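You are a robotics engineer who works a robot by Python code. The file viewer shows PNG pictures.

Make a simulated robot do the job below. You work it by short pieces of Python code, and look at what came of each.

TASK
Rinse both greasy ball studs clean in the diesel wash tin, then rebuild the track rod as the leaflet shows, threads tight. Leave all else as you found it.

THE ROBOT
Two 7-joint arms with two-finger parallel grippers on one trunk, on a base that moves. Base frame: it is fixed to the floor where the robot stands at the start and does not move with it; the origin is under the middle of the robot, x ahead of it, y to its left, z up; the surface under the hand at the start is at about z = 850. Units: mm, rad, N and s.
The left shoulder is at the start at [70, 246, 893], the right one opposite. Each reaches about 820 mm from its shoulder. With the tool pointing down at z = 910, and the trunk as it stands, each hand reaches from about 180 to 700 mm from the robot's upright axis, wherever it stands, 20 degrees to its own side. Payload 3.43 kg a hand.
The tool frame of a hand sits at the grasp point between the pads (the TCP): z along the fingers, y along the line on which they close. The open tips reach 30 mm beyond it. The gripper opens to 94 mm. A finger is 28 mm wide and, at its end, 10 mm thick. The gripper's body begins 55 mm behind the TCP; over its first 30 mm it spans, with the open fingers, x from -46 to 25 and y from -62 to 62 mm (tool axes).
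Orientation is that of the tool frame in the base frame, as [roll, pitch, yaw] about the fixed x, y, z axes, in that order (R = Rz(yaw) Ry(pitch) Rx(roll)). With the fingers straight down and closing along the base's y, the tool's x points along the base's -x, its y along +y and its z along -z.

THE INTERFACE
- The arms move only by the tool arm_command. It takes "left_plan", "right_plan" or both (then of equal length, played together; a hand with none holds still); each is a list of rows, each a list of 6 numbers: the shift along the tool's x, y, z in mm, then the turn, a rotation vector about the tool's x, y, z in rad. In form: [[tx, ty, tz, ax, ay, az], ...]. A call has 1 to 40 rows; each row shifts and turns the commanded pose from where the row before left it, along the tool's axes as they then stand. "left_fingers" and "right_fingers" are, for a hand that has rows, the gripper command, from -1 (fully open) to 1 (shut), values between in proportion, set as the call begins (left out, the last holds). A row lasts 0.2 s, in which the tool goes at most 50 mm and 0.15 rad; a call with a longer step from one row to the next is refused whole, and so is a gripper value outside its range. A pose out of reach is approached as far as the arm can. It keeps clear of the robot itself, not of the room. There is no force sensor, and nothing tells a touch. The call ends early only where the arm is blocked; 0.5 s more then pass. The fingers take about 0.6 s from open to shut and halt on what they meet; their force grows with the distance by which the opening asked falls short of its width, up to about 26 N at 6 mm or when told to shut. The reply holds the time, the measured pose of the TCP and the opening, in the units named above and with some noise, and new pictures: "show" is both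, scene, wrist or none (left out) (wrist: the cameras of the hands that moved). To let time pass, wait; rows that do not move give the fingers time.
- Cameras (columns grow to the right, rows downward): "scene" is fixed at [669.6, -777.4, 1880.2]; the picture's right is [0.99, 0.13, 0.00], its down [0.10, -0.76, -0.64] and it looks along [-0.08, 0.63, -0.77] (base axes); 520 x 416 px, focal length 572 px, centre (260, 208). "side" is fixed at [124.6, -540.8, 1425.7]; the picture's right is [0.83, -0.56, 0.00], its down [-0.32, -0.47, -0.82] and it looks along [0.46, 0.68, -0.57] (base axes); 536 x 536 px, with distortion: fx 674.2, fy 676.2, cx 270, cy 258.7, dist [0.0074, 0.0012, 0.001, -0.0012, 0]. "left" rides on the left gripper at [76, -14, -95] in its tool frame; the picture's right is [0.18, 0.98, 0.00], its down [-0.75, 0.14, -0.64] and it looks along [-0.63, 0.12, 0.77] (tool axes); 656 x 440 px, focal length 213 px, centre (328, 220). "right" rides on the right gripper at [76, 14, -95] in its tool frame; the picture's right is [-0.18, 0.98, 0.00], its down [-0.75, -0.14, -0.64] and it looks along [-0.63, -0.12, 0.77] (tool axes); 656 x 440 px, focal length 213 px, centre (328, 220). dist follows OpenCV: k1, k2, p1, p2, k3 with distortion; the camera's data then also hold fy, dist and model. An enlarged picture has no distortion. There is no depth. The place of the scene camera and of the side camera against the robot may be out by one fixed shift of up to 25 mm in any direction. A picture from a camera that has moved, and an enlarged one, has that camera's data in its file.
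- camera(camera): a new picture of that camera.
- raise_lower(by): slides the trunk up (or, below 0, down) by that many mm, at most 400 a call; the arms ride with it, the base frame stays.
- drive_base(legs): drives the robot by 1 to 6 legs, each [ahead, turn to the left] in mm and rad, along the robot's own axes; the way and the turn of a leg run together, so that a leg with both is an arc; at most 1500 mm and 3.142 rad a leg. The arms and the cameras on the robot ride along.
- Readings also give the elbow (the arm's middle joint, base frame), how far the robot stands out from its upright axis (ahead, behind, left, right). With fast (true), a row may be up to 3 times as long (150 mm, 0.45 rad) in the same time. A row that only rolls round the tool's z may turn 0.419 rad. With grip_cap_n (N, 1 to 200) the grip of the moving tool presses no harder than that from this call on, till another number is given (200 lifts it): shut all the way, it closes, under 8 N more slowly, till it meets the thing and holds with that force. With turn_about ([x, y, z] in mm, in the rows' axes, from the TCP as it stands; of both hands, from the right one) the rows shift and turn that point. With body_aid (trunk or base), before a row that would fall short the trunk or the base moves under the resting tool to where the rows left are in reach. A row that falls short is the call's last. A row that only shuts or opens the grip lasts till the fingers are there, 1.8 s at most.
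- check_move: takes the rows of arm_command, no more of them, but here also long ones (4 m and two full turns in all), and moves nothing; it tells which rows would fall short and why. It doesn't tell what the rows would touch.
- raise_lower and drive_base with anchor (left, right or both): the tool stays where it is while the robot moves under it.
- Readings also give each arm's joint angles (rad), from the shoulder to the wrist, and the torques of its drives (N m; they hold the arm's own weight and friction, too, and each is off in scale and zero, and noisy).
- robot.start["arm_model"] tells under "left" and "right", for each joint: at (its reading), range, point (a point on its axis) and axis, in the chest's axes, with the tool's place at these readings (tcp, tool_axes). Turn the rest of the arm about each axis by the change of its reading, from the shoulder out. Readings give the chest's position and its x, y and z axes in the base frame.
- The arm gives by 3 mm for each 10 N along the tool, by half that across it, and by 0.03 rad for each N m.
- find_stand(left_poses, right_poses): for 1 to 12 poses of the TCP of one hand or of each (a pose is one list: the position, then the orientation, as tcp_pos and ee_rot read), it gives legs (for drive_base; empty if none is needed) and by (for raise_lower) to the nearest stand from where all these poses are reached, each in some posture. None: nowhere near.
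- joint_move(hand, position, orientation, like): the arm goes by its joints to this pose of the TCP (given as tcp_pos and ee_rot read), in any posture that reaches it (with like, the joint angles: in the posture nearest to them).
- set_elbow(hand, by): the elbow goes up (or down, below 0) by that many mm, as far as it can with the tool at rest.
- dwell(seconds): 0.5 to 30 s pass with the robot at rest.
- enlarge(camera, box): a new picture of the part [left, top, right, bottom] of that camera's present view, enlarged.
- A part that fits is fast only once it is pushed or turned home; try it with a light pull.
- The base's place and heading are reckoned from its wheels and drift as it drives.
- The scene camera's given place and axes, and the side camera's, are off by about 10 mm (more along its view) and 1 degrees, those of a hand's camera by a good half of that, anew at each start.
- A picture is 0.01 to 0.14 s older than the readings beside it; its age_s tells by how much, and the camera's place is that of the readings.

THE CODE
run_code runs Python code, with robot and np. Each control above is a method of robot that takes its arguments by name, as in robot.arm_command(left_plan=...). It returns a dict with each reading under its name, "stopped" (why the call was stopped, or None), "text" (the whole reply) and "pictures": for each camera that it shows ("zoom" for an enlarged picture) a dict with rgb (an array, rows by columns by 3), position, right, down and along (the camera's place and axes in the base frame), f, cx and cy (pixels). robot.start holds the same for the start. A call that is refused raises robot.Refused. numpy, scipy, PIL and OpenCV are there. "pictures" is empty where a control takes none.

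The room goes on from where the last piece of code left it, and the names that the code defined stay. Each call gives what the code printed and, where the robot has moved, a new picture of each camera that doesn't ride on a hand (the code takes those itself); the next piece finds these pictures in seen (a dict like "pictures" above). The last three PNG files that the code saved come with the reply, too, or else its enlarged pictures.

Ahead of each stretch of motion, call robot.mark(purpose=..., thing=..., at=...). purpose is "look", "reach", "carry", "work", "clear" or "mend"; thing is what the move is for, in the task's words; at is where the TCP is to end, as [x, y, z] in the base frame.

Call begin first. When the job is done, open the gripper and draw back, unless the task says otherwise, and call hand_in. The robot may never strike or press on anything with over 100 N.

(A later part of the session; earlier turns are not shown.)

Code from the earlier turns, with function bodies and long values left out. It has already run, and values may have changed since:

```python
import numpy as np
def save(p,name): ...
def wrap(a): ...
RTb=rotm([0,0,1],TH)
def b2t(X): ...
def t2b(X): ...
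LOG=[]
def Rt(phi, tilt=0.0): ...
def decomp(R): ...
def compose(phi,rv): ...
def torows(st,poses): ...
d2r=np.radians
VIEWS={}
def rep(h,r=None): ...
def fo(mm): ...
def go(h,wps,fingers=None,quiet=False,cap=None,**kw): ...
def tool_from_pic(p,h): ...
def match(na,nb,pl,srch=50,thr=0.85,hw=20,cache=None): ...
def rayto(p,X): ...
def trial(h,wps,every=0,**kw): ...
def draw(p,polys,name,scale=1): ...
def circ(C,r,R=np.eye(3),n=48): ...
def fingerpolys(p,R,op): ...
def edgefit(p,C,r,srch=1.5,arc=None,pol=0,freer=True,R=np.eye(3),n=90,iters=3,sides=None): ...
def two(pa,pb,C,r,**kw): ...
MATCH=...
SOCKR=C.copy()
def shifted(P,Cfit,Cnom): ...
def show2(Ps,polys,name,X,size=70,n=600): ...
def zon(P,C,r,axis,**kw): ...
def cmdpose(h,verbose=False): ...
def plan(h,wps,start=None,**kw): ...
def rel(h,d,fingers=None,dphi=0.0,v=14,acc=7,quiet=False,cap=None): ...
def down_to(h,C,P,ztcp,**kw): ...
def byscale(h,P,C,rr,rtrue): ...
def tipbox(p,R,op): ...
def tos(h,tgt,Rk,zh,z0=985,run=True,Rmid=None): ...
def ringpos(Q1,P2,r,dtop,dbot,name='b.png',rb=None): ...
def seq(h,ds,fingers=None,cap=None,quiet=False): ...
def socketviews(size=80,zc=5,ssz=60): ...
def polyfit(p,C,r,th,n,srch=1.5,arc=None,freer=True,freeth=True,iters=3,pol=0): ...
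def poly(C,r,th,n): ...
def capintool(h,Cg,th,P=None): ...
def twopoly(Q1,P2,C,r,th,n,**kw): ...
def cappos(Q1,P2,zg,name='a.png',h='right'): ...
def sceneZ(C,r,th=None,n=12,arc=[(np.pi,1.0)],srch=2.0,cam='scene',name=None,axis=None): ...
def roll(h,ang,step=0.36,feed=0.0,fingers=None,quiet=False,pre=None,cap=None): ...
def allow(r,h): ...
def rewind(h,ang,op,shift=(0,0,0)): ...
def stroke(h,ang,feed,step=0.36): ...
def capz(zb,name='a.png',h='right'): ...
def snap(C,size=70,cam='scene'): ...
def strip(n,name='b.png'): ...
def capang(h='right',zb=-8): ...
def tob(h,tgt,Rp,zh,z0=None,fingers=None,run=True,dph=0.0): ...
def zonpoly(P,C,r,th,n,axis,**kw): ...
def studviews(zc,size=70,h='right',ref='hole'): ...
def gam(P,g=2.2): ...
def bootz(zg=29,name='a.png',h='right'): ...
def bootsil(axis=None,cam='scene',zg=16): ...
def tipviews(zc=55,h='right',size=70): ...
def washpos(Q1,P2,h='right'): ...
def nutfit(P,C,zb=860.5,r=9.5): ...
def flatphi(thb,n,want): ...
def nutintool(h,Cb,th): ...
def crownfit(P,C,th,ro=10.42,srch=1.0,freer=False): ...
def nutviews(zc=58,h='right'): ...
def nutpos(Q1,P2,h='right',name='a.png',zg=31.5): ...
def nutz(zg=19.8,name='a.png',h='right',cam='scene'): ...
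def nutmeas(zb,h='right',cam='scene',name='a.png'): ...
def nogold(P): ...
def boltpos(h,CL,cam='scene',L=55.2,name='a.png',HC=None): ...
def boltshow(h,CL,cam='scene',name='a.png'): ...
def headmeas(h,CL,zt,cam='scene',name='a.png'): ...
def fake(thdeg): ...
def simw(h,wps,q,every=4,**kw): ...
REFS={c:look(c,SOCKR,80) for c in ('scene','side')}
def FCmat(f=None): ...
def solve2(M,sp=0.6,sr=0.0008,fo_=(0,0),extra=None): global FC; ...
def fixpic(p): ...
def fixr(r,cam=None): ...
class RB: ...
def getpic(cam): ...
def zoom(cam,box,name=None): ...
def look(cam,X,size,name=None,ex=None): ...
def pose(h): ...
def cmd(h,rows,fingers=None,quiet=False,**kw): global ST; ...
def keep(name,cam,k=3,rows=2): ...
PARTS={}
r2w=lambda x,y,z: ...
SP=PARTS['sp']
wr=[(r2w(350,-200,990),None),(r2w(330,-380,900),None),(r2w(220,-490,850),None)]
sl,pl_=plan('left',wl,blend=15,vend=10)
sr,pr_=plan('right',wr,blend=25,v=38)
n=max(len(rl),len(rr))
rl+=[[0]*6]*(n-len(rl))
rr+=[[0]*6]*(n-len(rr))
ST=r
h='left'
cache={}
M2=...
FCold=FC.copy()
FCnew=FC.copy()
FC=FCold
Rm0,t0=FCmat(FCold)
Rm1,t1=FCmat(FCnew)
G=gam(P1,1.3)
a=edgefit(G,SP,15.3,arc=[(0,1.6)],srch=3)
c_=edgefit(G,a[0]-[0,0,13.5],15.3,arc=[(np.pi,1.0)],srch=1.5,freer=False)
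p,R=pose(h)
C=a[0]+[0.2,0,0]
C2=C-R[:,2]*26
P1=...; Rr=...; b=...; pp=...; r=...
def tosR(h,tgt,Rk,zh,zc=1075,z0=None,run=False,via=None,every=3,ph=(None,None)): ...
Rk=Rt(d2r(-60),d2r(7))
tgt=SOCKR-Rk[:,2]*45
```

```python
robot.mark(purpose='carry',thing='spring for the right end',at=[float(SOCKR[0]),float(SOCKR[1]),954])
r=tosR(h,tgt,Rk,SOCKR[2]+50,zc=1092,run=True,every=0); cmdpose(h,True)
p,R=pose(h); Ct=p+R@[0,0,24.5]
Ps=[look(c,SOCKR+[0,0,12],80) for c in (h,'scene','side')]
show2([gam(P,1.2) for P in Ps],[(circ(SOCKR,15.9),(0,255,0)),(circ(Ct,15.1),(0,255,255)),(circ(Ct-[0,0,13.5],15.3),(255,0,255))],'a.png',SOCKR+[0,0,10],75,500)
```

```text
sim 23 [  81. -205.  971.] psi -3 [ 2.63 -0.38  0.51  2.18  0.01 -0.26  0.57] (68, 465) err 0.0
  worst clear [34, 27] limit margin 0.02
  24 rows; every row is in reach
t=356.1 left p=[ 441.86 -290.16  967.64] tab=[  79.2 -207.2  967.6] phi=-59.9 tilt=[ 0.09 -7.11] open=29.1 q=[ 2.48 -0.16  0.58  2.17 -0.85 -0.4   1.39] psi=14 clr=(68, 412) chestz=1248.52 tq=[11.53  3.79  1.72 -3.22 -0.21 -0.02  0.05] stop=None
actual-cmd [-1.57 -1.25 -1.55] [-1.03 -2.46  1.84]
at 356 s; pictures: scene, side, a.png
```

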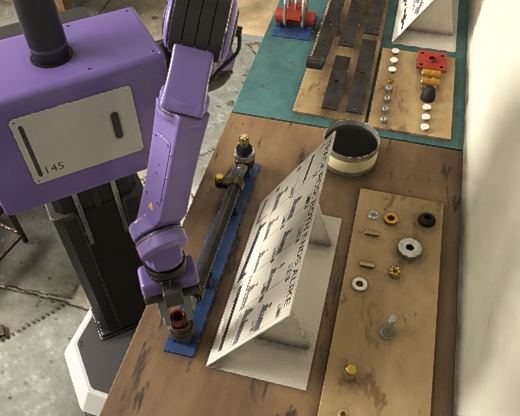

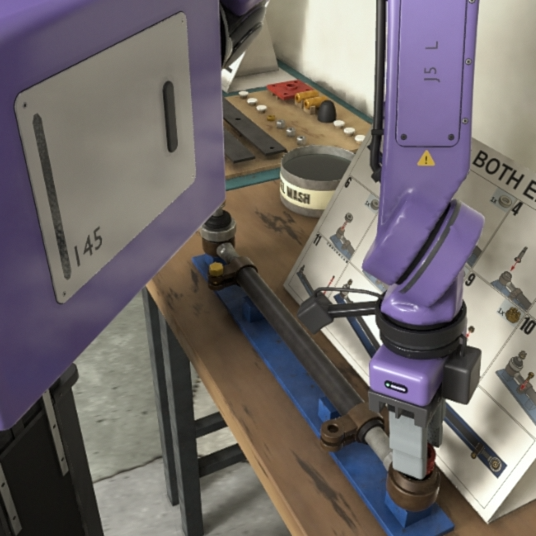

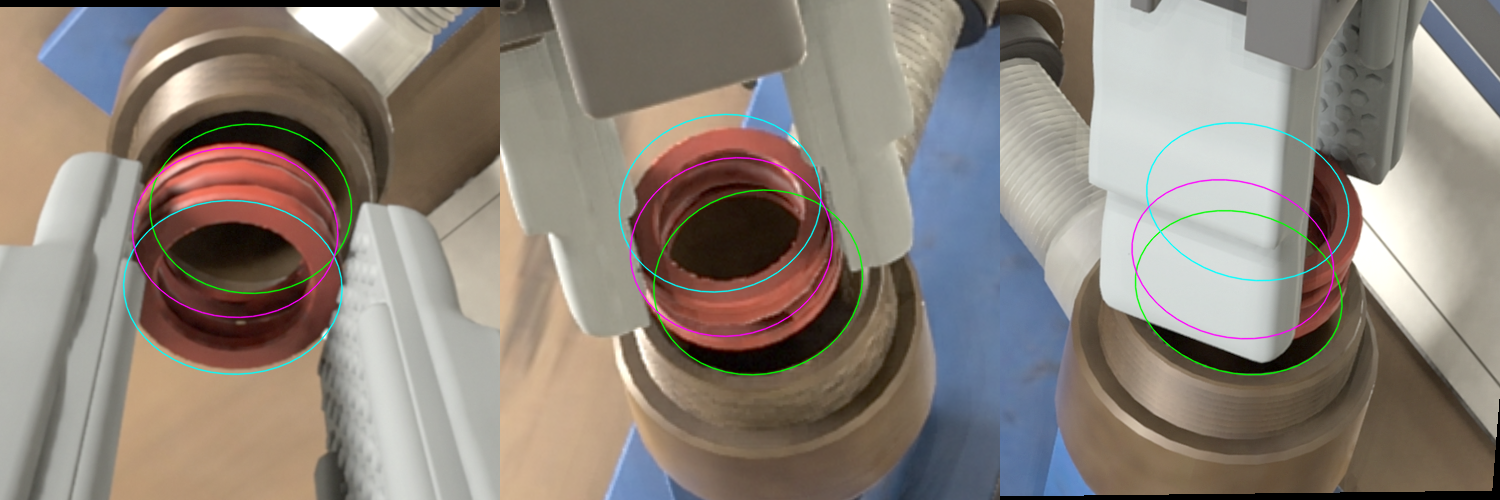

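```python
S=np.array([446.15,-293.27,920.75])
shR=two(gam(REFS['scene'],1.2),gam(REFS['side'],1.2),S+[0,0,-12.2],22.9,arc=[(np.pi,1.1)],srch=1.0); print('shoulder',shR,shR[0]-S)
def triN(rays,w=None):
    A=np.zeros((3,3));b=np.zeros(3)
    for i,(o,d) in enumerate(rays):
        M=(np.eye(3)-np.outer(d,d))*(1 if w is None else w[i]); A+=M;b+=M@o
    X=np.linalg.solve(A,b); return X,[round(float(np.linalg.norm(np.cross(X-o,d))),2) for o,d in rays]
def multi(Ps,C,r,arcs,srch=1.5,pol=None,w=None):
    C=np.array(C,float); pol=pol or [0]*len(Ps)
    for it in range(3):
        f=[edgefit(P,C,r,arc=a,srch=srch if it==0 else 0.8,freer=False,pol=pl) for P,a,pl in zip(Ps,arcs,pol)]; C,e=triN([rayto(P,x[0]) for P,x in zip(Ps,f)],w)
    return C,e,[round(x[2],2) for x in f]
def viewsR(zc=10,size=80,h='left',ref=None):
    ref=ref or (shR[0],shR[1],[(np.pi,1.0)],0)
    P0=look(h,ref[0]+[0,0,4],80); f=max((edgefit(gam(P0,1.2),ref[0]+[dx,dy,0],ref[1],arc=ref[2],srch=1.0,freer=False,pol=ref[3]) for dx in(-1.5,0,1.5) for dy in (-1.5,0,1.5)),key=lambda a:a[2]); print('ref fit',f[0]-ref[0],round(f[2],2))
    Ps=[look(c,S+[0,0,zc],size if c==h else min(size,70)) for c in (h,'scene','side')]; Ps[0]=shifted(Ps[0],f[0],ref[0]); return [gam(P,1.2) for P in Ps]
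Ps=viewsR(12); Ct=pose(h)[0]+pose(h)[1]@[0,0,24.5]+[1,-0.5,-1]
t_=multi(Ps[:2],Ct,10.96,[[(np.pi,1.4)],[(np.pi,1.4)]],2.0); b_=multi(Ps[:2],t_[0]-[0,0,13.5],15.3,[[(np.pi,0.9)],[(np.pi,0.9)]],1.5)
print('top',t_[0]-S,t_[1:],'bottom',b_[0]-S,b_[1:],'tcp',pose(h)[0]-S)
show2(Ps,[(circ(S,15.9),(0,255,0)),(circ(shR[0],shR[1]),(0,255,0)),(circ(t_[0],15.1),(0,255,255)),(circ(b_[0],15.3),(255,0,255))],'a.png',S+[0,0,5],70,600)
```

```text
shoulder (array([ 446.15, -293.28,  909.93]), np.float64(22.92), [0.0, 0.0], 0.94, 1.0) [  0.    -0.01 -10.82]
ref fit [-1.35  1.83  0.  ] 0.89
top [-1.45 -1.26 22.3 ] ([0.14, 0.14], [0.93, 0.8]) bottom [-1.5  -1.24  8.55] ([0.12, 0.12], [1.0, 1.0]) tcp [-4.22  3.18 47.45]
at 356 s; pictures: a.png
```

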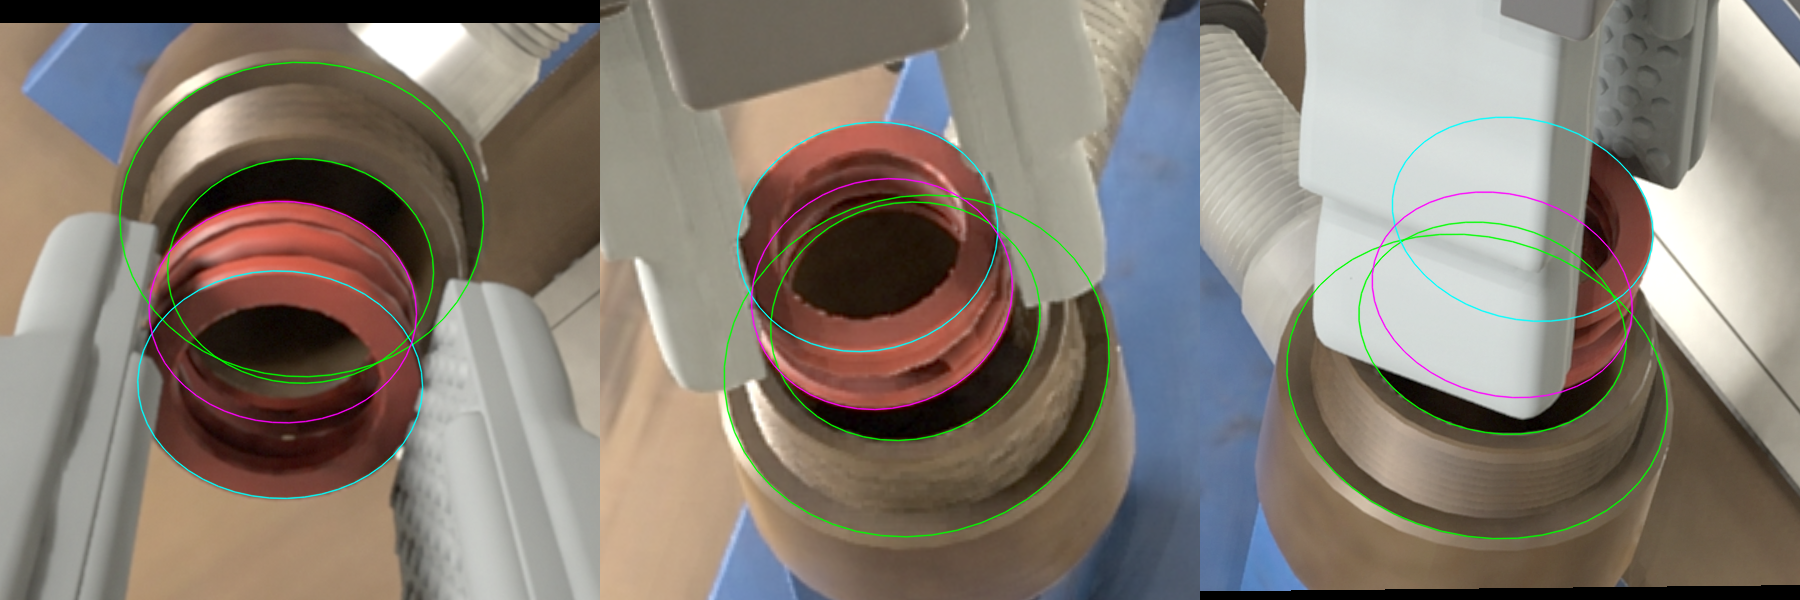

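```python
r=rel(h,[1.4,1.15,-5.5],v=5,acc=4)
def ringR(dtop,hgt,rin,rout,name='a.png',zc=8):
    Ps=viewsR(zc); p,R=pose(h); Ct=p+R@[0,0,dtop]
    t_=multi(Ps[:2],Ct,rin,[[(np.pi,1.4)],[(np.pi,1.4)]],2.0); b_=multi(Ps[:2],t_[0]-[0,0,hgt],rout,[[(np.pi,0.9)],[(np.pi,0.9)]],1.2)
    print('top',t_[0]-S,t_[1:],'bottom',b_[0]-S,b_[1:],'tcp',p-S,'cmd',cmdpose(h)[0]-S)
    show2(Ps,[(circ(S,15.9),(0,255,0)),(circ(t_[0],rin),(0,255,255)),(circ(b_[0],rout),(255,0,255))],name,S+[0,0,3],65,500); return t_[0]-S,b_[0]-S
t_,b_=ringR(25,13.7,10.96,15.3)
```

```text
t=357.0 left p=[ 443.79 -289.42  963.34] tab=[  81.1 -206.2  963.3] phi=-60.0 tilt=[ 0.09 -7.11] open=29.1 q=[ 2.47 -0.18  0.56  2.17 -0.87 -0.37  1.39] psi=13 clr=(65, 414) chestz=1248.52 tq=[11.47  3.74  1.67 -3.35 -0.18  0.    0.04] stop=None
ref fit [-0.75  2.17  0.  ] 0.96
top [ 0.03  0.21 17.25] ([0.11, 0.11], [0.93, 0.85]) bottom [-0.01  0.23  3.52] ([0.12, 0.12], [1.0, 1.0]) tcp [-2.44  4.59 42.51] cmd [-1.5   5.29 43.25]
at 357 s; pictures: scene, side, a.png
```

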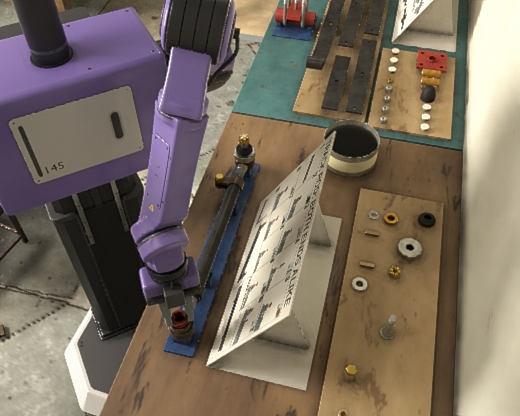

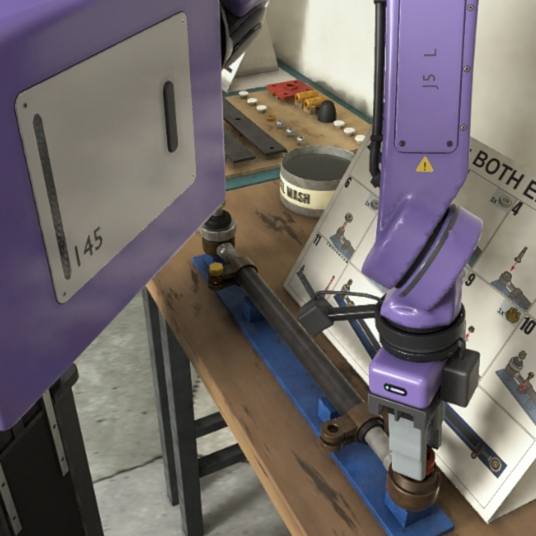

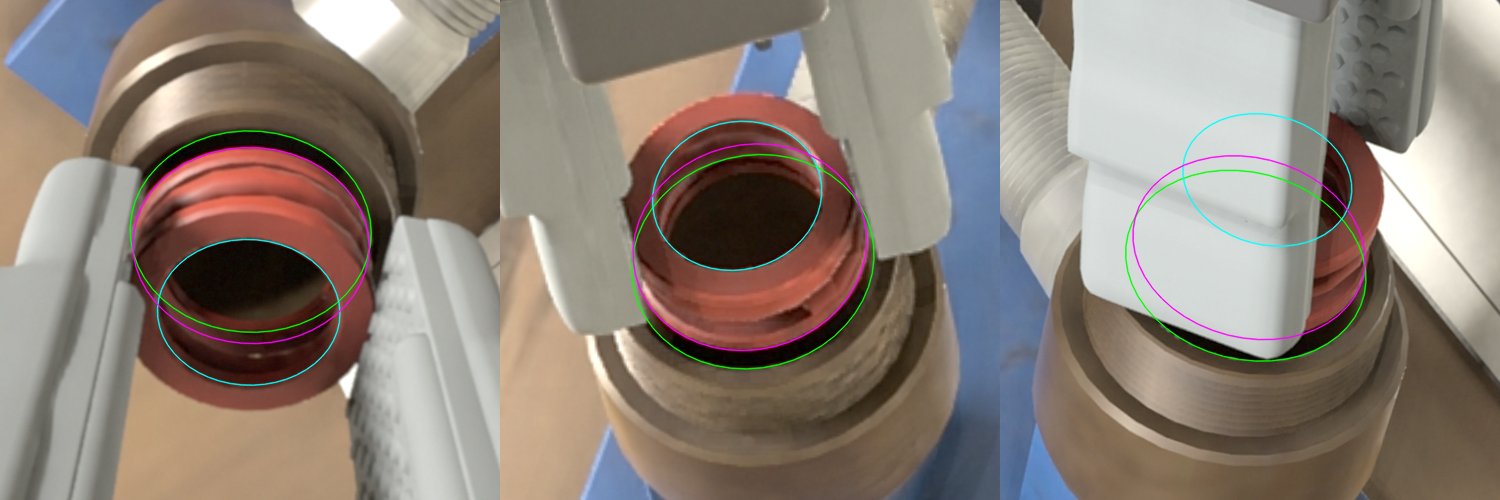

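```python
r=seq(h,[[0,-0.15,-2.5],[0,0,-4],[0,0,-2.8]]); cmdpose(h,True)
Ps=viewsR(5); p,R=pose(h); t_=multi(Ps[:2],p+R@[0,0,25],10.96,[[(np.pi,1.4)],[(np.pi,1.4)]],2.0); print(t_[0]-S,t_[1:],p-S)
if t_[0][2]-S[2]<9.5 and np.linalg.norm((t_[0]-S)[:2])<1.0:
    robot.mark(purpose='clear',thing='spring for the right end',at=[float(p[0]),float(p[1]),float(p[2])])
    r=cmd(h,[[0]*6],fo(44))
Ps=viewsR(-5); show2([gam(P,1.4) for P in Ps],[(circ(np.r_[S[:2],903.3],10.96),(0,255,255))],'a.png',S+[0,0,-5],65,500)
```

```text
t=358.0 left p=[ 445.11 -288.66  954.24] tab=[  82.3 -205.3  954.2] phi=-59.9 tilt=[ 0.2  -7.11] open=29.1 q=[ 2.45 -0.21  0.55  2.16 -0.88 -0.34  1.4 ] psi=12 clr=(60, 420) chestz=1248.52 tq=[11.31  3.61  1.56 -3.38 -0.17 -0.02  0.07] stop=None
actual-cmd [-1.03 -0.56 -0.81] [-0.39 -2.01  0.68]
ref fit [-0.43  0.18  0.  ] 0.57
[-0.66  0.82  5.64] ([0.93, 0.93], [1.0, 0.82]) [-2.44  4.43 32.93]
ref fit [-0.47  0.13  0.  ] 0.61
at 358 s; pictures: scene, side, a.png
```

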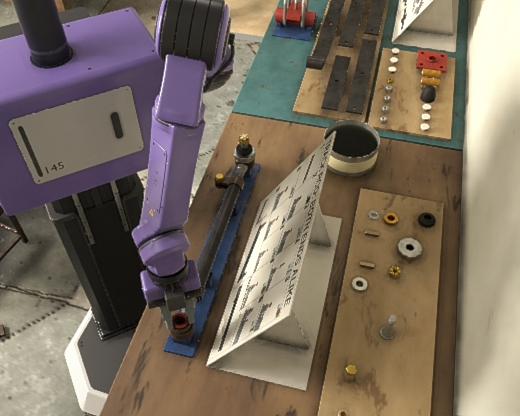

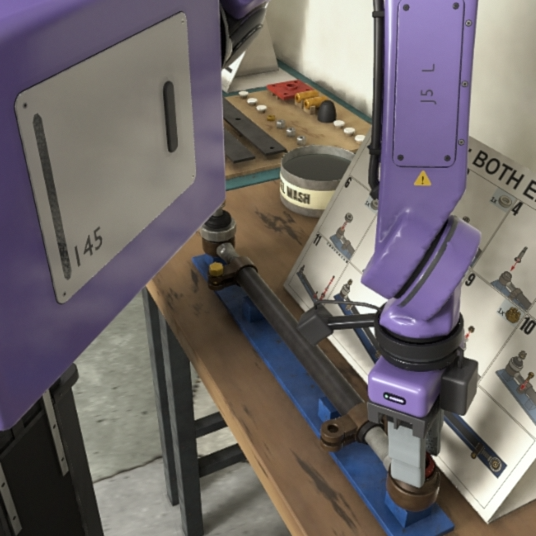

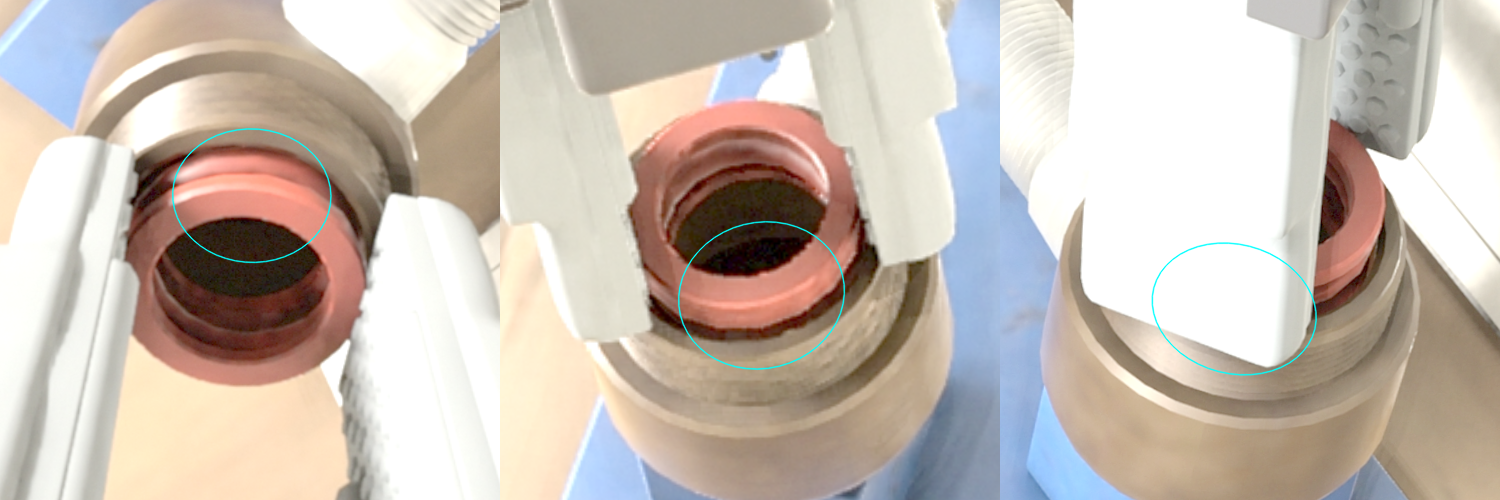

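```python
p,R=pose(h); robot.mark(purpose='clear',thing='spring for the right end',at=[float(p[0]),float(p[1]),float(p[2])])
r=cmd(h,[[0]*6],fo(44))
Ps=[look(c,S+[0,0,-5],70) for c in (h,'scene','side')]; show2([gam(P,1.8) for P in Ps],[(circ(np.r_[S[:2],903.3],10.96),(0,255,255))],'a.png',S+[0,0,-5],65,500)
print(zon(gam(Ps[1],2.0),np.r_[S[:2],903.3],10.96,S,arc=[(0,1.0)],srch=2))
def tobR(h,tgt,Rp,zh,zc=1092,z0=60,run=False,via=None,every=3,fingers=None,ph=(None,None),pre=[]):
    p,R=cmdpose(h); T=b2t(tgt); f0,rv0=decomp(R); f1,rv1=decomp(Rp); f1=f0+(wrap(f1-f0) if via is None else via)
    Rm=lambda s: compose(f0+(f1-f0)*s,rv0+(rv1-rv0)*s)
    wps=[(np.r_[p[:2],p[2]+z0],None),(t2b([220,-335,zc]),Rm(0.3)),(t2b([335,-345,zc]),Rm(0.5) if ph[0] is None else ph[0]),(t2b([max(425,T[0]-50),min(T[1]-40,-240),zc-20]),Rm(0.7) if ph[1] is None else ph[1]),(np.r_[tgt[:2],max(zh+60,1000)]+RTb@[5,-10,0],Rp),(np.r_[tgt[:2],zh],Rp)]
    trial(h,wps,every,blend=15)
    if run:
        st,ps=plan(h,wps,blend=15,vend=10); return cmd(h,pre+torows(st,ps),fingers)
WH=PARTS['wh']
for f in (-65,-90): tobR(h,WH,Rt(d2r(f)),912)
```

```text
t=358.5 left p=[ 443.92 -288.42  954.44] tab=[  81.1 -205.2  954.4] phi=-59.9 tilt=[ 0.2  -7.11] open=44.0 q=[ 2.46 -0.21  0.55  2.16 -0.88 -0.34  1.4 ] psi=11 clr=(59, 421) chestz=1248.52 tq=[11.05  4.    1.61 -3.37 -0.1  -0.13  0.02] stop=None
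(903.16, array([0.73, 0.31]), 0.75)
  sim 0 [  82. -205.  964.] psi 13 [ 2.47 -0.17  0.56  2.18 -0.86 -0.37  1.38] (64, 413) err 0.0
  sim 3 [ 118. -239. 1035.] psi 25 [ 2.49  0.1   0.64  2.07 -0.67 -0.74  1.21] (68, 355) err 0.0
  sim 6 [ 199. -315. 1080.] psi 33 [ 2.33  0.18  0.67  1.65 -0.49 -1.09  0.98] (35, 317) err 0.0
  sim 9 [ 311. -343. 1092.] psi 39 [ 2.14  0.24  0.68  1.23 -0.39 -1.34  0.74] (49, 233) err 0.0
  sim 12 [ 399. -270. 1078.] psi 43 [ 2.15  0.46  0.61  1.27 -0.45 -1.35  0.56] (42, 144) err 0.0
  sim 15 [ 419. -162. 1046.] psi 48 [ 2.31  0.75  0.46  1.59 -0.65 -1.25  0.5 ] (53, 123) err 0.0
  sim 18 [ 411.  -48. 1008.] psi 56 [ 2.59  1.06  0.16  1.88 -0.91 -1.22  0.49] (46, 131) err 0.0
  sim 21 [405. -16. 921.] psi 53 [ 2.4   1.14  0.14  1.88 -1.13 -1.02  0.46] (48, 137) err 0.0
  sim 22 [404. -15. 912.] psi 53 [ 2.36  1.13  0.15  1.87 -1.15 -0.99  0.46] (48, 138) err 0.0
  worst clear [35, 121] limit margin 0.23
  23 rows; every row is in reach
  sim 0 [  82. -205.  964.] psi 13 [ 2.47 -0.17  0.56  2.18 -0.86 -0.37  1.38] (64, 413) err 0.0
  sim 3 [ 118. -239. 1035.] psi 26 [ 2.49  0.11  0.64  2.07 -0.69 -0.74  1.18] (67, 352) err 0.0
  sim 6 [ 199. -315. 1080.] psi 35 [ 2.31  0.21  0.7   1.65 -0.51 -1.1   0.89] (37, 311) err 0.0
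  sim 9 [ 311. -343. 1092.] psi 42 [ 2.12  0.27  0.73  1.23 -0.43 -1.36  0.56] (44, 232) err 0.0
  sim 12 [ 399. -270. 1078.] psi 47 [ 2.11  0.5   0.69  1.26 -0.5  -1.39  0.31] (41, 143) err 0.0
  sim 15 [ 419. -162. 1046.] psi 53 [ 2.26  0.81  0.56  1.58 -0.7  -1.32  0.2 ] (54, 124) err 0.0
  sim 18 [ 411.  -48. 1008.] psi 65 [ 2.52  1.19  0.31  1.88 -0.98 -1.36  0.15] (48, 133) err 0.0
  sim 21 [405. -16. 921.] psi 61 [ 2.33  1.25  0.28  1.88 -1.2  -1.15  0.08] (48, 139) err 0.0
  sim 22 [404. -15. 912.] psi 60 [ 2.3   1.24  0.28  1.87 -1.21 -1.11  0.07] (48, 140) err 0.0
  worst clear [36, 121] limit margin 0.23
  23 rows; every row is in reach
at 359 s; pictures: scene, side, a.png
```

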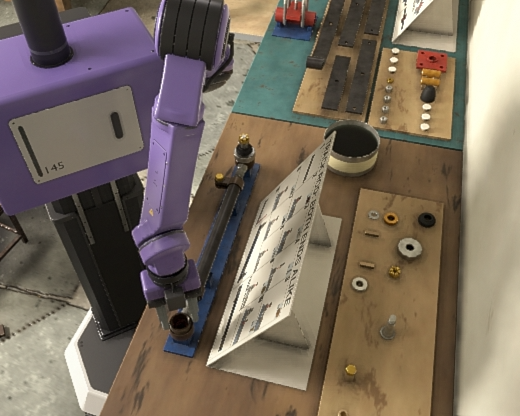

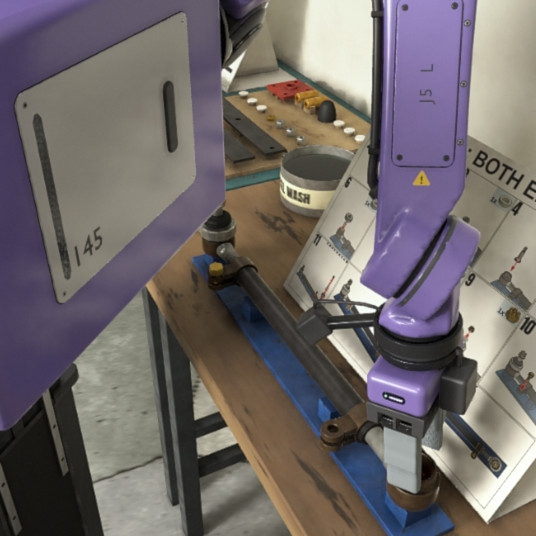

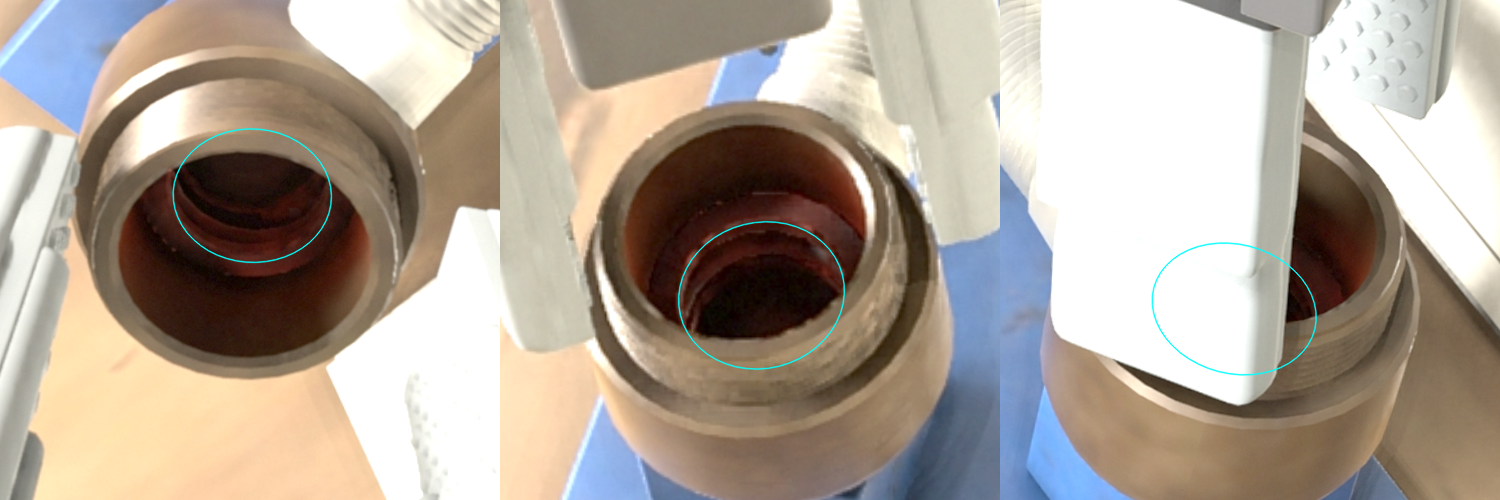

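```python
robot.mark(purpose='reach',thing='white ball seat for the right end',at=[float(WH[0]),float(WH[1]),892])
r=tobR(h,WH,Rt(d2r(-65)),912,run=True,every=0); cmdpose(h,True)
P1=look(h,WH,70); a=edgefit(P1,WH,15.35,arc=[(0,1.6)],srch=3,freer=False); b=edgefit(P1,a[0]-[0,0,6.5],15.35,arc=[(np.pi,1.1)],srch=1.5,freer=False); c_=edgefit(P1,a[0],7.75,arc=[(np.pi,1.5)],srch=1.5); print(a[0]-WH,a[1:],b[0]-WH,b[1:],c_[0]-WH,c_[1:])
draw(P1,[(circ(*a[:2]),(0,255,255)),(circ(*b[:2]),(255,0,255)),(circ(*c_[:2]),(0,255,0))],'a.png'); _=keep('l5','left')
```

```text
sim 22 [404. -15. 912.] psi 53 [ 2.36  1.13  0.15  1.87 -1.15 -0.99  0.46] (48, 138) err 0.0
  worst clear [35, 121] limit margin 0.23
  23 rows; every row is in reach
t=363.6 left p=[ 786.94 -134.68  912.24] tab=[404.2 -13.  912.2] phi=-64.7 tilt=[-0.15  0.11] open=44.0 q=[ 2.38  1.14  0.14  1.87 -1.15 -1.    0.46] psi=53 clr=(48, 137) chestz=1247.62 tq=[10.85 -7.6   6.54 -1.61 -0.12 -0.06  0.08] stop=None
actual-cmd [-0.15  0.9   0.75] [1.25 2.25 4.44]
[-1.31  1.12  0.  ] (15.35, 0.9555555555555556) [-1.17  0.94 -6.5 ] (15.35, 1.0) [-1.39  1.32  0.  ] (np.float64(7.751724162106164), 1.0)
at 364 s; pictures: scene, side, a.png
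```

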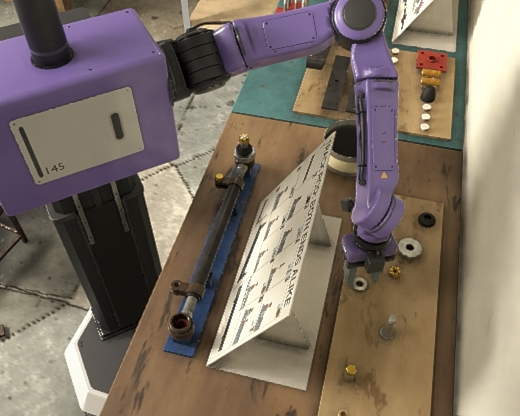

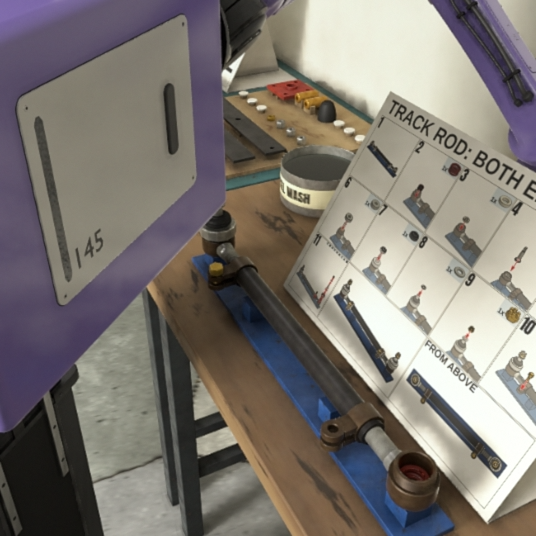

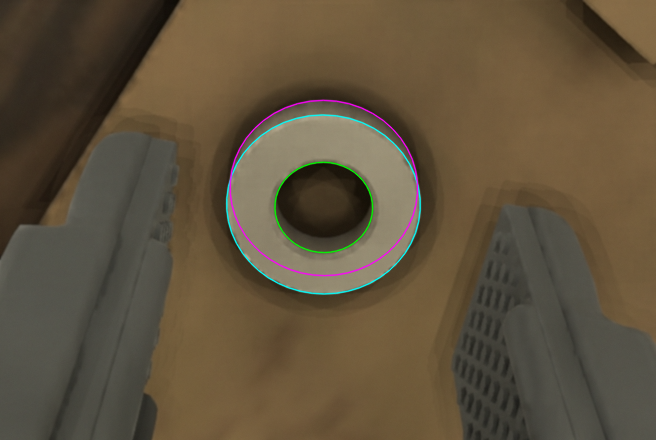

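```python
C=(a[0]+c_[0])/2
r=down_to(h,C,P1,892.2)
def intool(C,r,arc=[(np.pi,1.5)],size=60,g=1.0,name='a.png'):
    P1=look(h,C,size); pp,Rr=tool_from_pic(P1['raw'],h); b=edgefit(gam(P1,g),C,r,arc=arc,srch=2.2,freer=False); v=(b[0]-pp)@Rr; print('in tool',v,round(b[2],2),'tcp',pose(h)[0])
    draw(gam(P1,g),[(circ(*b[:2]),(0,255,255))],name); return v
v=intool(C,7.75)
if np.abs(v[:2]).max()<2.0 and 891<pose(h)[0][2]<893.5:
    r=cmd(h,[[0]*6],1); v=intool(C,7.75)
Rk=Rt(d2r(-60)); tosR(h,S,Rk,S[2]+45,zc=1092)
```

```text
move [ -0.73   0.34 -20.54]
t=364.5 left p=[ 785.4  -136.13  892.14] tab=[402.8 -14.7 892.1] phi=-64.7 tilt=[-0.15 -0.  ] open=44.0 q=[ 2.28  1.1   0.18  1.84 -1.17 -0.93  0.46] psi=50 clr=(47, 139) chestz=1247.72 tq=[10.48 -7.41  6.19 -1.9  -0.16 -0.03  0.04] stop=None
in tool [ 0.81  1.27 25.76] 0.95 tcp [ 785.37 -135.98  892.5 ]
t=365.5 left p=[ 785.29 -136.43  892.04] tab=[402.7 -15.  892. ] phi=-64.7 tilt=[-0.15 -0.  ] open=29.5 q=[ 2.28  1.1   0.18  1.84 -1.17 -0.93  0.46] psi=50 clr=(47, 139) chestz=1247.72 tq=[10.6  -7.45  6.25 -1.95 -0.12 -0.15  0.02] stop=None
in tool [ 0.82 -0.44 25.58] 0.95 tcp [ 785.41 -136.31  892.49]
  sim 0 [403. -14. 901.] psi 51 [ 2.32  1.12  0.16  1.86 -1.17 -0.96  0.46] (48, 139) err 0.0
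  sim 3 [407. -65. 977.] psi 52 [ 2.42  1.    0.25  1.84 -0.94 -1.13  0.5 ] (45, 135) err 0.0
  sim 6 [ 415. -170. 1041.] psi 47 [ 2.27  0.72  0.49  1.56 -0.63 -1.27  0.51] (50, 127) err 0.0
  sim 9 [ 387. -275. 1083.] psi 43 [ 2.14  0.43  0.63  1.25 -0.41 -1.42  0.59] (41, 155) err 0.0
  sim 12 [ 296. -342. 1092.] psi 39 [ 2.13  0.21  0.69  1.2  -0.33 -1.43  0.78] (55, 246) err 0.0
  sim 15 [ 187. -305. 1072.] psi 34 [ 2.3   0.18  0.69  1.63 -0.41 -1.18  0.99] (33, 315) err 0.0
  sim 18 [ 104. -228. 1023.] psi 28 [ 2.42  0.11  0.67  2.04 -0.58 -0.84  1.19] (75, 343) err 0.0
  sim 21 [  84. -210.  966.] psi 24 [ 2.35 -0.02  0.61  2.08 -0.72 -0.62  1.27] (64, 363) err 0.0
  worst clear [33, 124] limit margin 0.38
  22 rows; every row is in reach
at 366 s; pictures: scene, side, a.png
```

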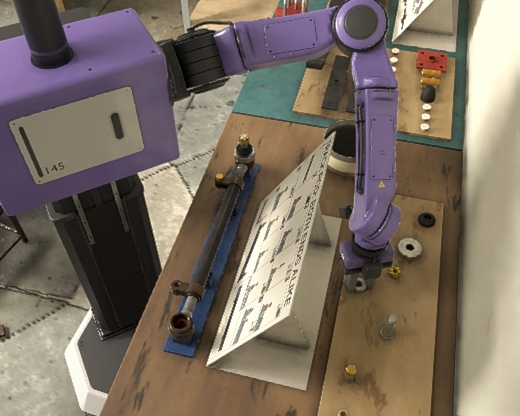

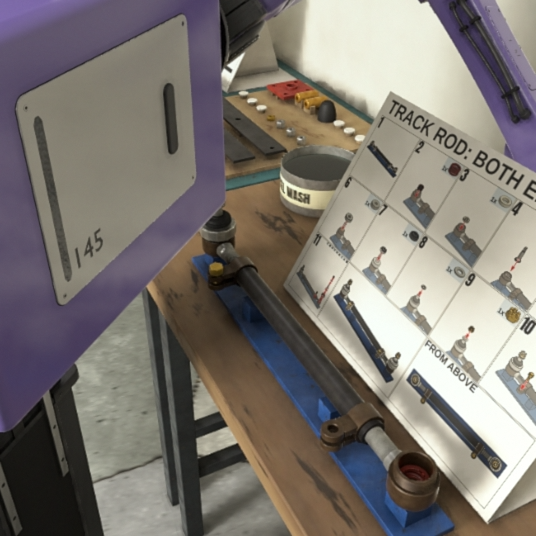

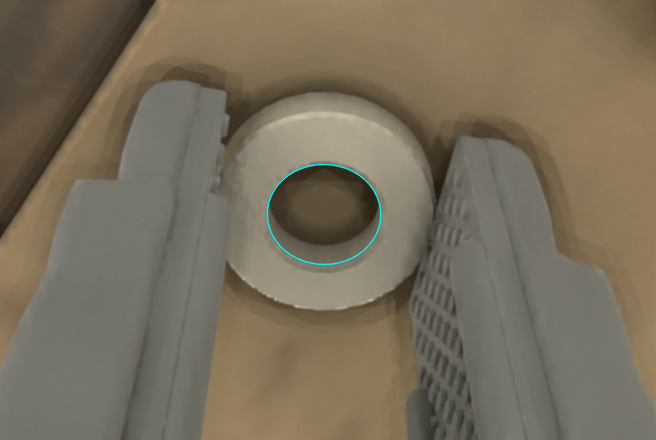

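```python
robot.mark(purpose='carry',thing='white ball seat for the right end',at=[float(S[0]),float(S[1]),953])
r=tosR(h,S+[0.3,-0.3,0],Rk,S[2]+43,zc=1092,run=True,every=0)
def viewsR(zc=10,size=80,h='left',ref=None):
    ref=ref or (shR[0],shR[1],[(np.pi,1.0)],0)
    P0=look(h,ref[0]+[0,0,4],80); G=gam(P0,1.2)
    f=max((edgefit(G,ref[0]+[dx,dy,0],ref[1],arc=ref[2],srch=1.0,freer=False,pol=ref[3]) for dx in(-2,-1,0,1) for dy in (-0.5,0.8,2,3.2)),key=lambda a:a[2]); print('ref fit',f[0]-ref[0],round(f[2],2))
    Ps=[look(c,S+[0,0,zc],size if c==h else min(size,70)) for c in (h,'scene','side')]; Ps[0]=shifted(Ps[0],f[0],ref[0]); return [gam(P,1.1) for P in Ps]
t_,b_=ringR(25.6,6.5,7.75,15.35)
```

```text
sim 21 [  84. -210.  964.] psi 24 [ 2.35 -0.03  0.61  2.08 -0.72 -0.61  1.27] (63, 364) err 0.0
  worst clear [33, 124] limit margin 0.37
  22 rows; every row is in reach
t=370.5 left p=[ 444.72 -294.55  964.85] tab=[  82.6 -211.2  964.8] phi=-60.2 tilt=[0.2  0.28] open=29.5 q=[ 2.34 -0.02  0.61  2.07 -0.73 -0.63  1.27] psi=24 clr=(63, 362) chestz=1249.22 tq=[12.33  2.44  3.12 -3.76 -0.08 -0.01 -0.04] stop=None
ref fit [-1.61  0.6   0.  ] 0.89
top [ 0.98 -1.2  16.03] ([0.12, 0.12], [1.0, 0.95]) bottom [ 0.92 -1.09 10.  ] ([0.12, 0.12], [1.0, 1.0]) tcp [-0.5  -0.65 43.45] cmd [ 0.11 -0.35 43.02]
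at 370 s; pictures: scene, side, a.png
```

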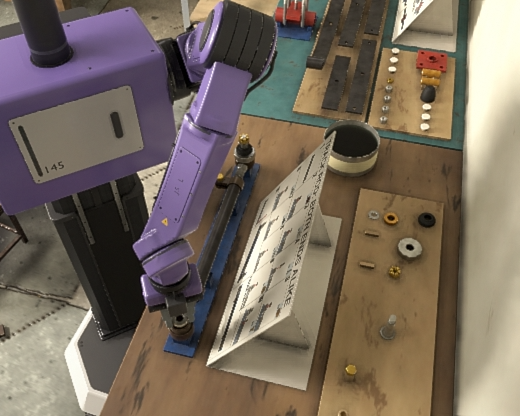

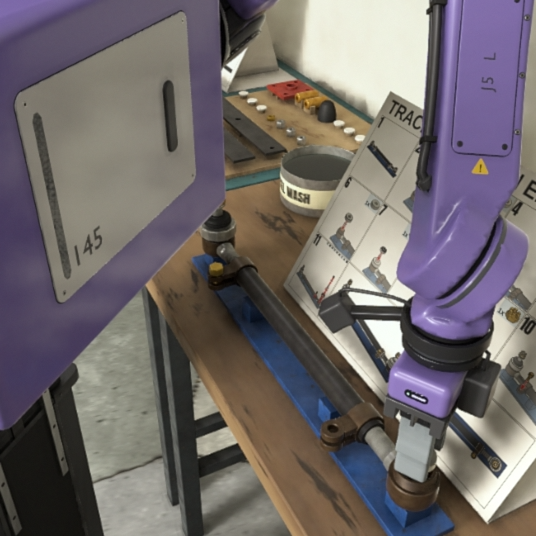

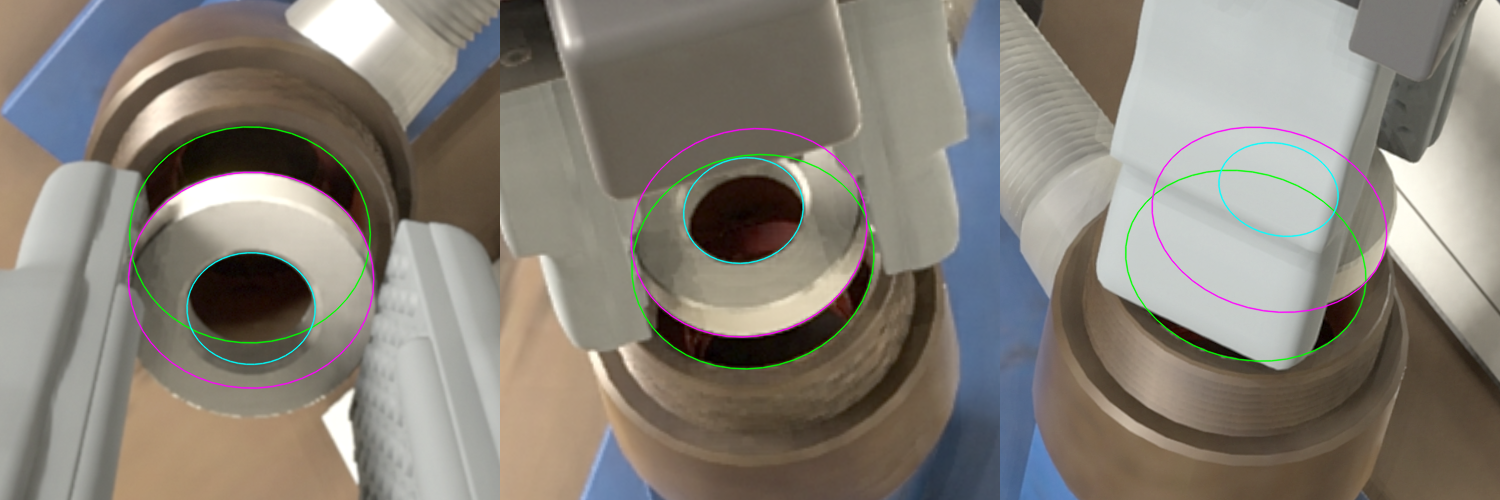

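```python
r=rel(h,[-0.9,1.1,-7.0],v=5,acc=4); t_,b_=ringR(27.3,6.0,7.75,15.35)
d=-(t_+b_)/2
if np.linalg.norm(d[:2])<1.0:
    dz=-(b_[2]+1.6); r=seq(h,[[d[0],d[1],dz*0.4],[0,0,dz*0.6]]); cmdpose(h,True)
    Ps=viewsR(5); p,R=pose(h); t_=multi(Ps[:2],p+R@[0,0,27.3],7.75,[[(np.pi,1.4)],[(np.pi,1.4)]],2.0); print(t_[0]-S,t_[1:],p-S)
    show2(Ps,[(circ(t_[0],7.75),(0,255,255))],'b.png',S,65,500)
```

```text
t=371.3 left p=[ 444.17 -293.13  956.55] tab=[  81.9 -209.8  956.6] phi=-60.2 tilt=[0.2  0.28] open=29.5 q=[ 2.33 -0.04  0.6   2.07 -0.74 -0.6   1.28] psi=24 clr=(60, 365) chestz=1249.02 tq=[12.41  2.74  3.27 -3.33 -0.15 -0.02  0.07] stop=None
ref fit [-1.54  2.66  0.  ] 0.89
top [ 0.2  -0.02  8.74] ([0.11, 0.11], [1.0, 0.9]) bottom [0.09 0.11 2.63] ([0.12, 0.12], [1.0, 1.0]) tcp [-1.34  1.12 35.87] cmd [-0.91  0.75 35.94]
t=372.1 left p=[ 445.66 -293.38  952.95] tab=[  83.4 -209.9  953. ] phi=-60.2 tilt=[0.2  0.28] open=29.5 q=[ 2.32 -0.05  0.59  2.06 -0.75 -0.59  1.28] psi=23 clr=(58, 366) chestz=1249.02 tq=[12.15  2.44  2.89 -3.46 -0.15 -0.04  0.04] stop=None
actual-cmd [-0.11  0.29 -0.05] [ 4.14 -0.2  -2.18]
ref fit [-1.93  1.82  0.  ] 0.89
[-0.07 -0.11  4.33] ([0.12, 0.12], [1.0, 0.97]) [-1.15  0.97 31.65]
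at 372 s; pictures: scene, side, a.png, b.png
```

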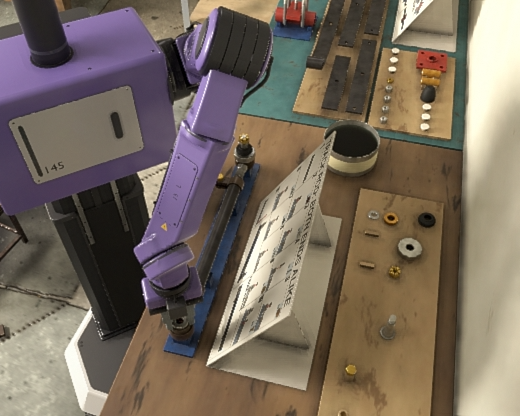

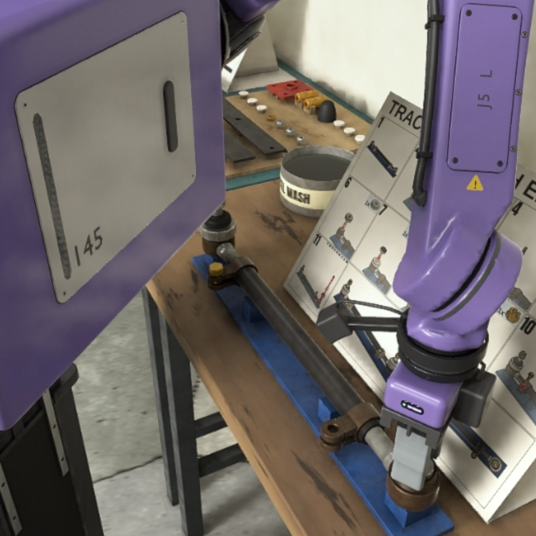

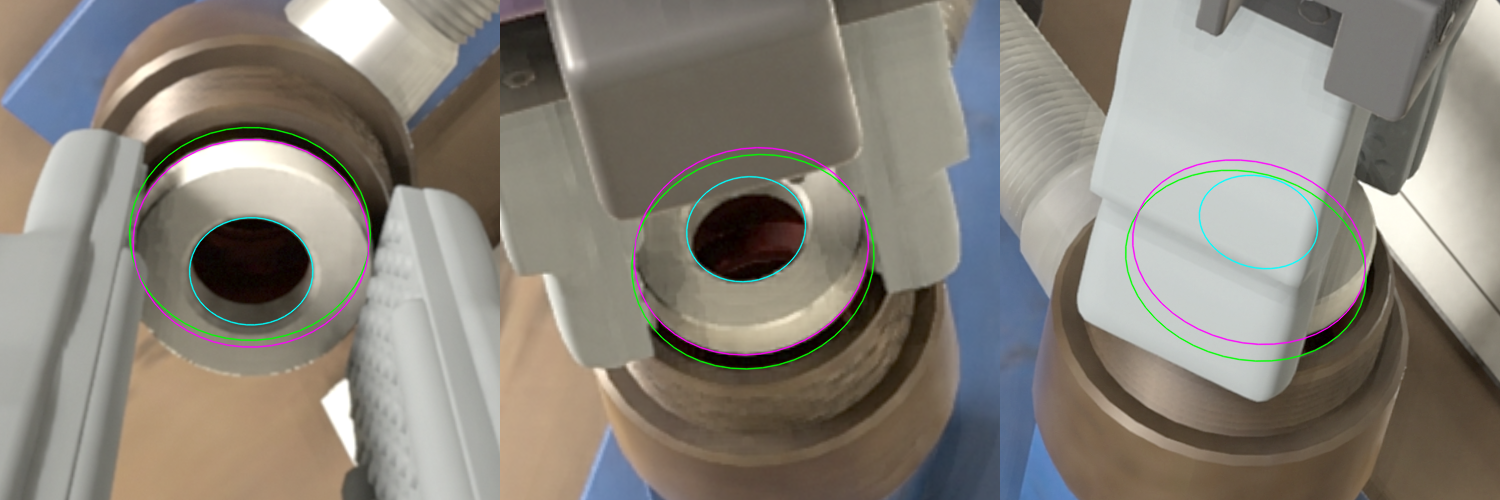

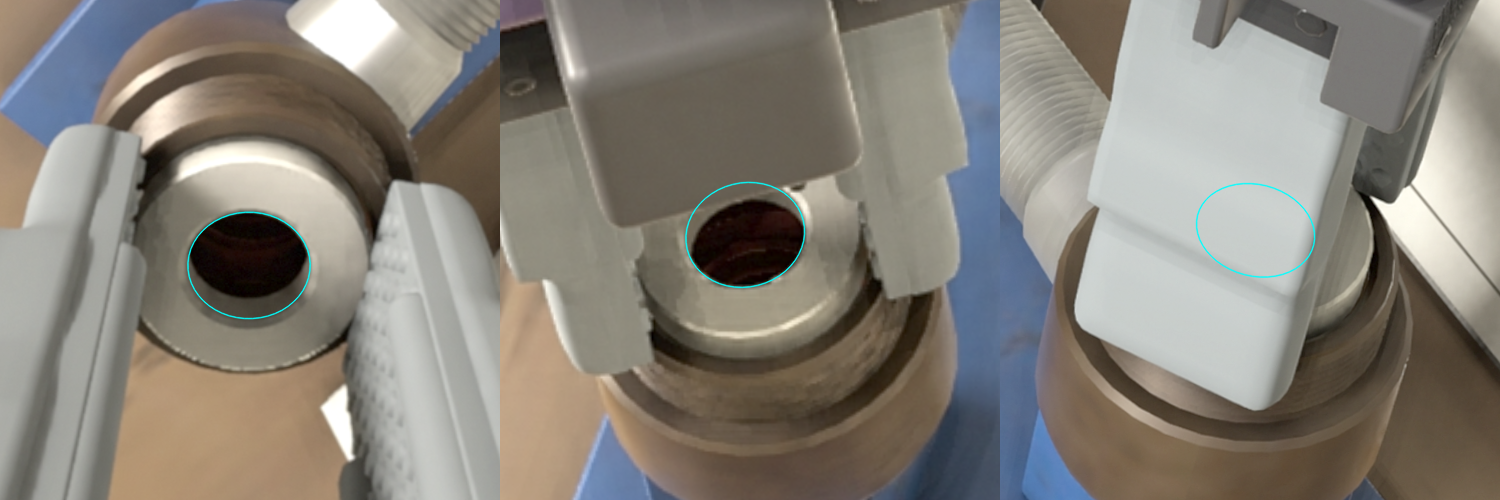

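```python
p,R=pose(h); robot.mark(purpose='clear',thing='white ball seat for the right end',at=[float(p[0]),float(p[1]),float(p[2])])
r=cmd(h,[[0]*6],fo(42))
Ps=viewsR(-5); t_=multi(Ps[:2],np.r_[S[:2],909.6],7.75,[[(0,1.2)],[(0,1.2)]],1.5); print(t_[0],t_[0]-S,t_[1:])
show2([gam(P,1.3) for P in Ps],[(circ(t_[0],7.75),(0,255,255))],'a.png',S+[0,0,-5],65,500)
ST1=np.array([841.5,-241.5,925.]); P=look('scene',ST1-[0,0,30],100); a=edgefit(P,np.r_[ST1[:2],860.7],14.7,arc=[(np.pi,1.3)],srch=2,freer=False); b=edgefit(P,ST1,4.55,arc=[(0,1.5)],srch=2,freer=False); print(a,b)
show2([P],[(circ(*a[:2]),(0,255,255)),(circ(*b[:2]),(255,0,255))],'b.png',ST1-[0,0,30],80,600)
tobR(h,ST1,Rt(d2r(-60)),968)
```

```text
t=372.6 left p=[ 445.56 -293.58  952.85] tab=[  83.3 -210.1  952.8] phi=-60.2 tilt=[0.2  0.28] open=41.5 q=[ 2.32 -0.06  0.59  2.06 -0.75 -0.59  1.28] psi=23 clr=(58, 366) chestz=1249.02 tq=[12.19  2.56  3.34 -3.19 -0.06 -0.09  0.04] stop=None
ref fit [-1.94  1.8   0.  ] 0.86
[ 446.12 -293.37  910.26] [ -0.03  -0.1  -10.49] ([0.12, 0.12], [1.0, 1.0])
(array([ 842.77, -238.61,  860.7 ]), 14.7, 1.0) (array([ 842.17, -240.14,  925.  ]), 4.55, 0.9761904761904762)
  sim 0 [  83. -209.  962.] psi 24 [ 2.34 -0.04  0.61  2.07 -0.73 -0.61  1.27] (63, 364) err 0.0
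  sim 3 [ 119. -243. 1033.] psi 30 [ 2.4   0.14  0.67  1.97 -0.55 -0.91  1.16] (67, 335) err 0.0
  sim 6 [ 201. -317. 1081.] psi 35 [ 2.27  0.17  0.7   1.55 -0.38 -1.23  0.99] (34, 313) err 0.0
  sim 9 [ 313. -343. 1092.] psi 39 [ 2.1   0.21  0.69  1.13 -0.31 -1.46  0.78] (53, 230) err 0.0
  sim 12 [ 401. -268. 1077.] psi 43 [ 2.12  0.44  0.62  1.22 -0.41 -1.42  0.62] (46, 142) err 0.0
  sim 15 [ 456. -168. 1045.] psi 47 [ 2.2   0.71  0.51  1.39 -0.57 -1.33  0.48] (90, 87) err 0.0
  sim 18 [ 471. -114.  977.] psi 47 [ 2.14  0.84  0.44  1.45 -0.72 -1.17  0.39] (106, 71) err 0.0
  sim 19 [ 471. -113.  968.] psi 47 [ 2.12  0.84  0.44  1.45 -0.73 -1.15  0.38] (108, 72) err 0.0
  worst clear [34, 70] limit margin 0.37
  20 rows; every row is in reach
at 373 s; pictures: scene, side, a.png, b.png
```

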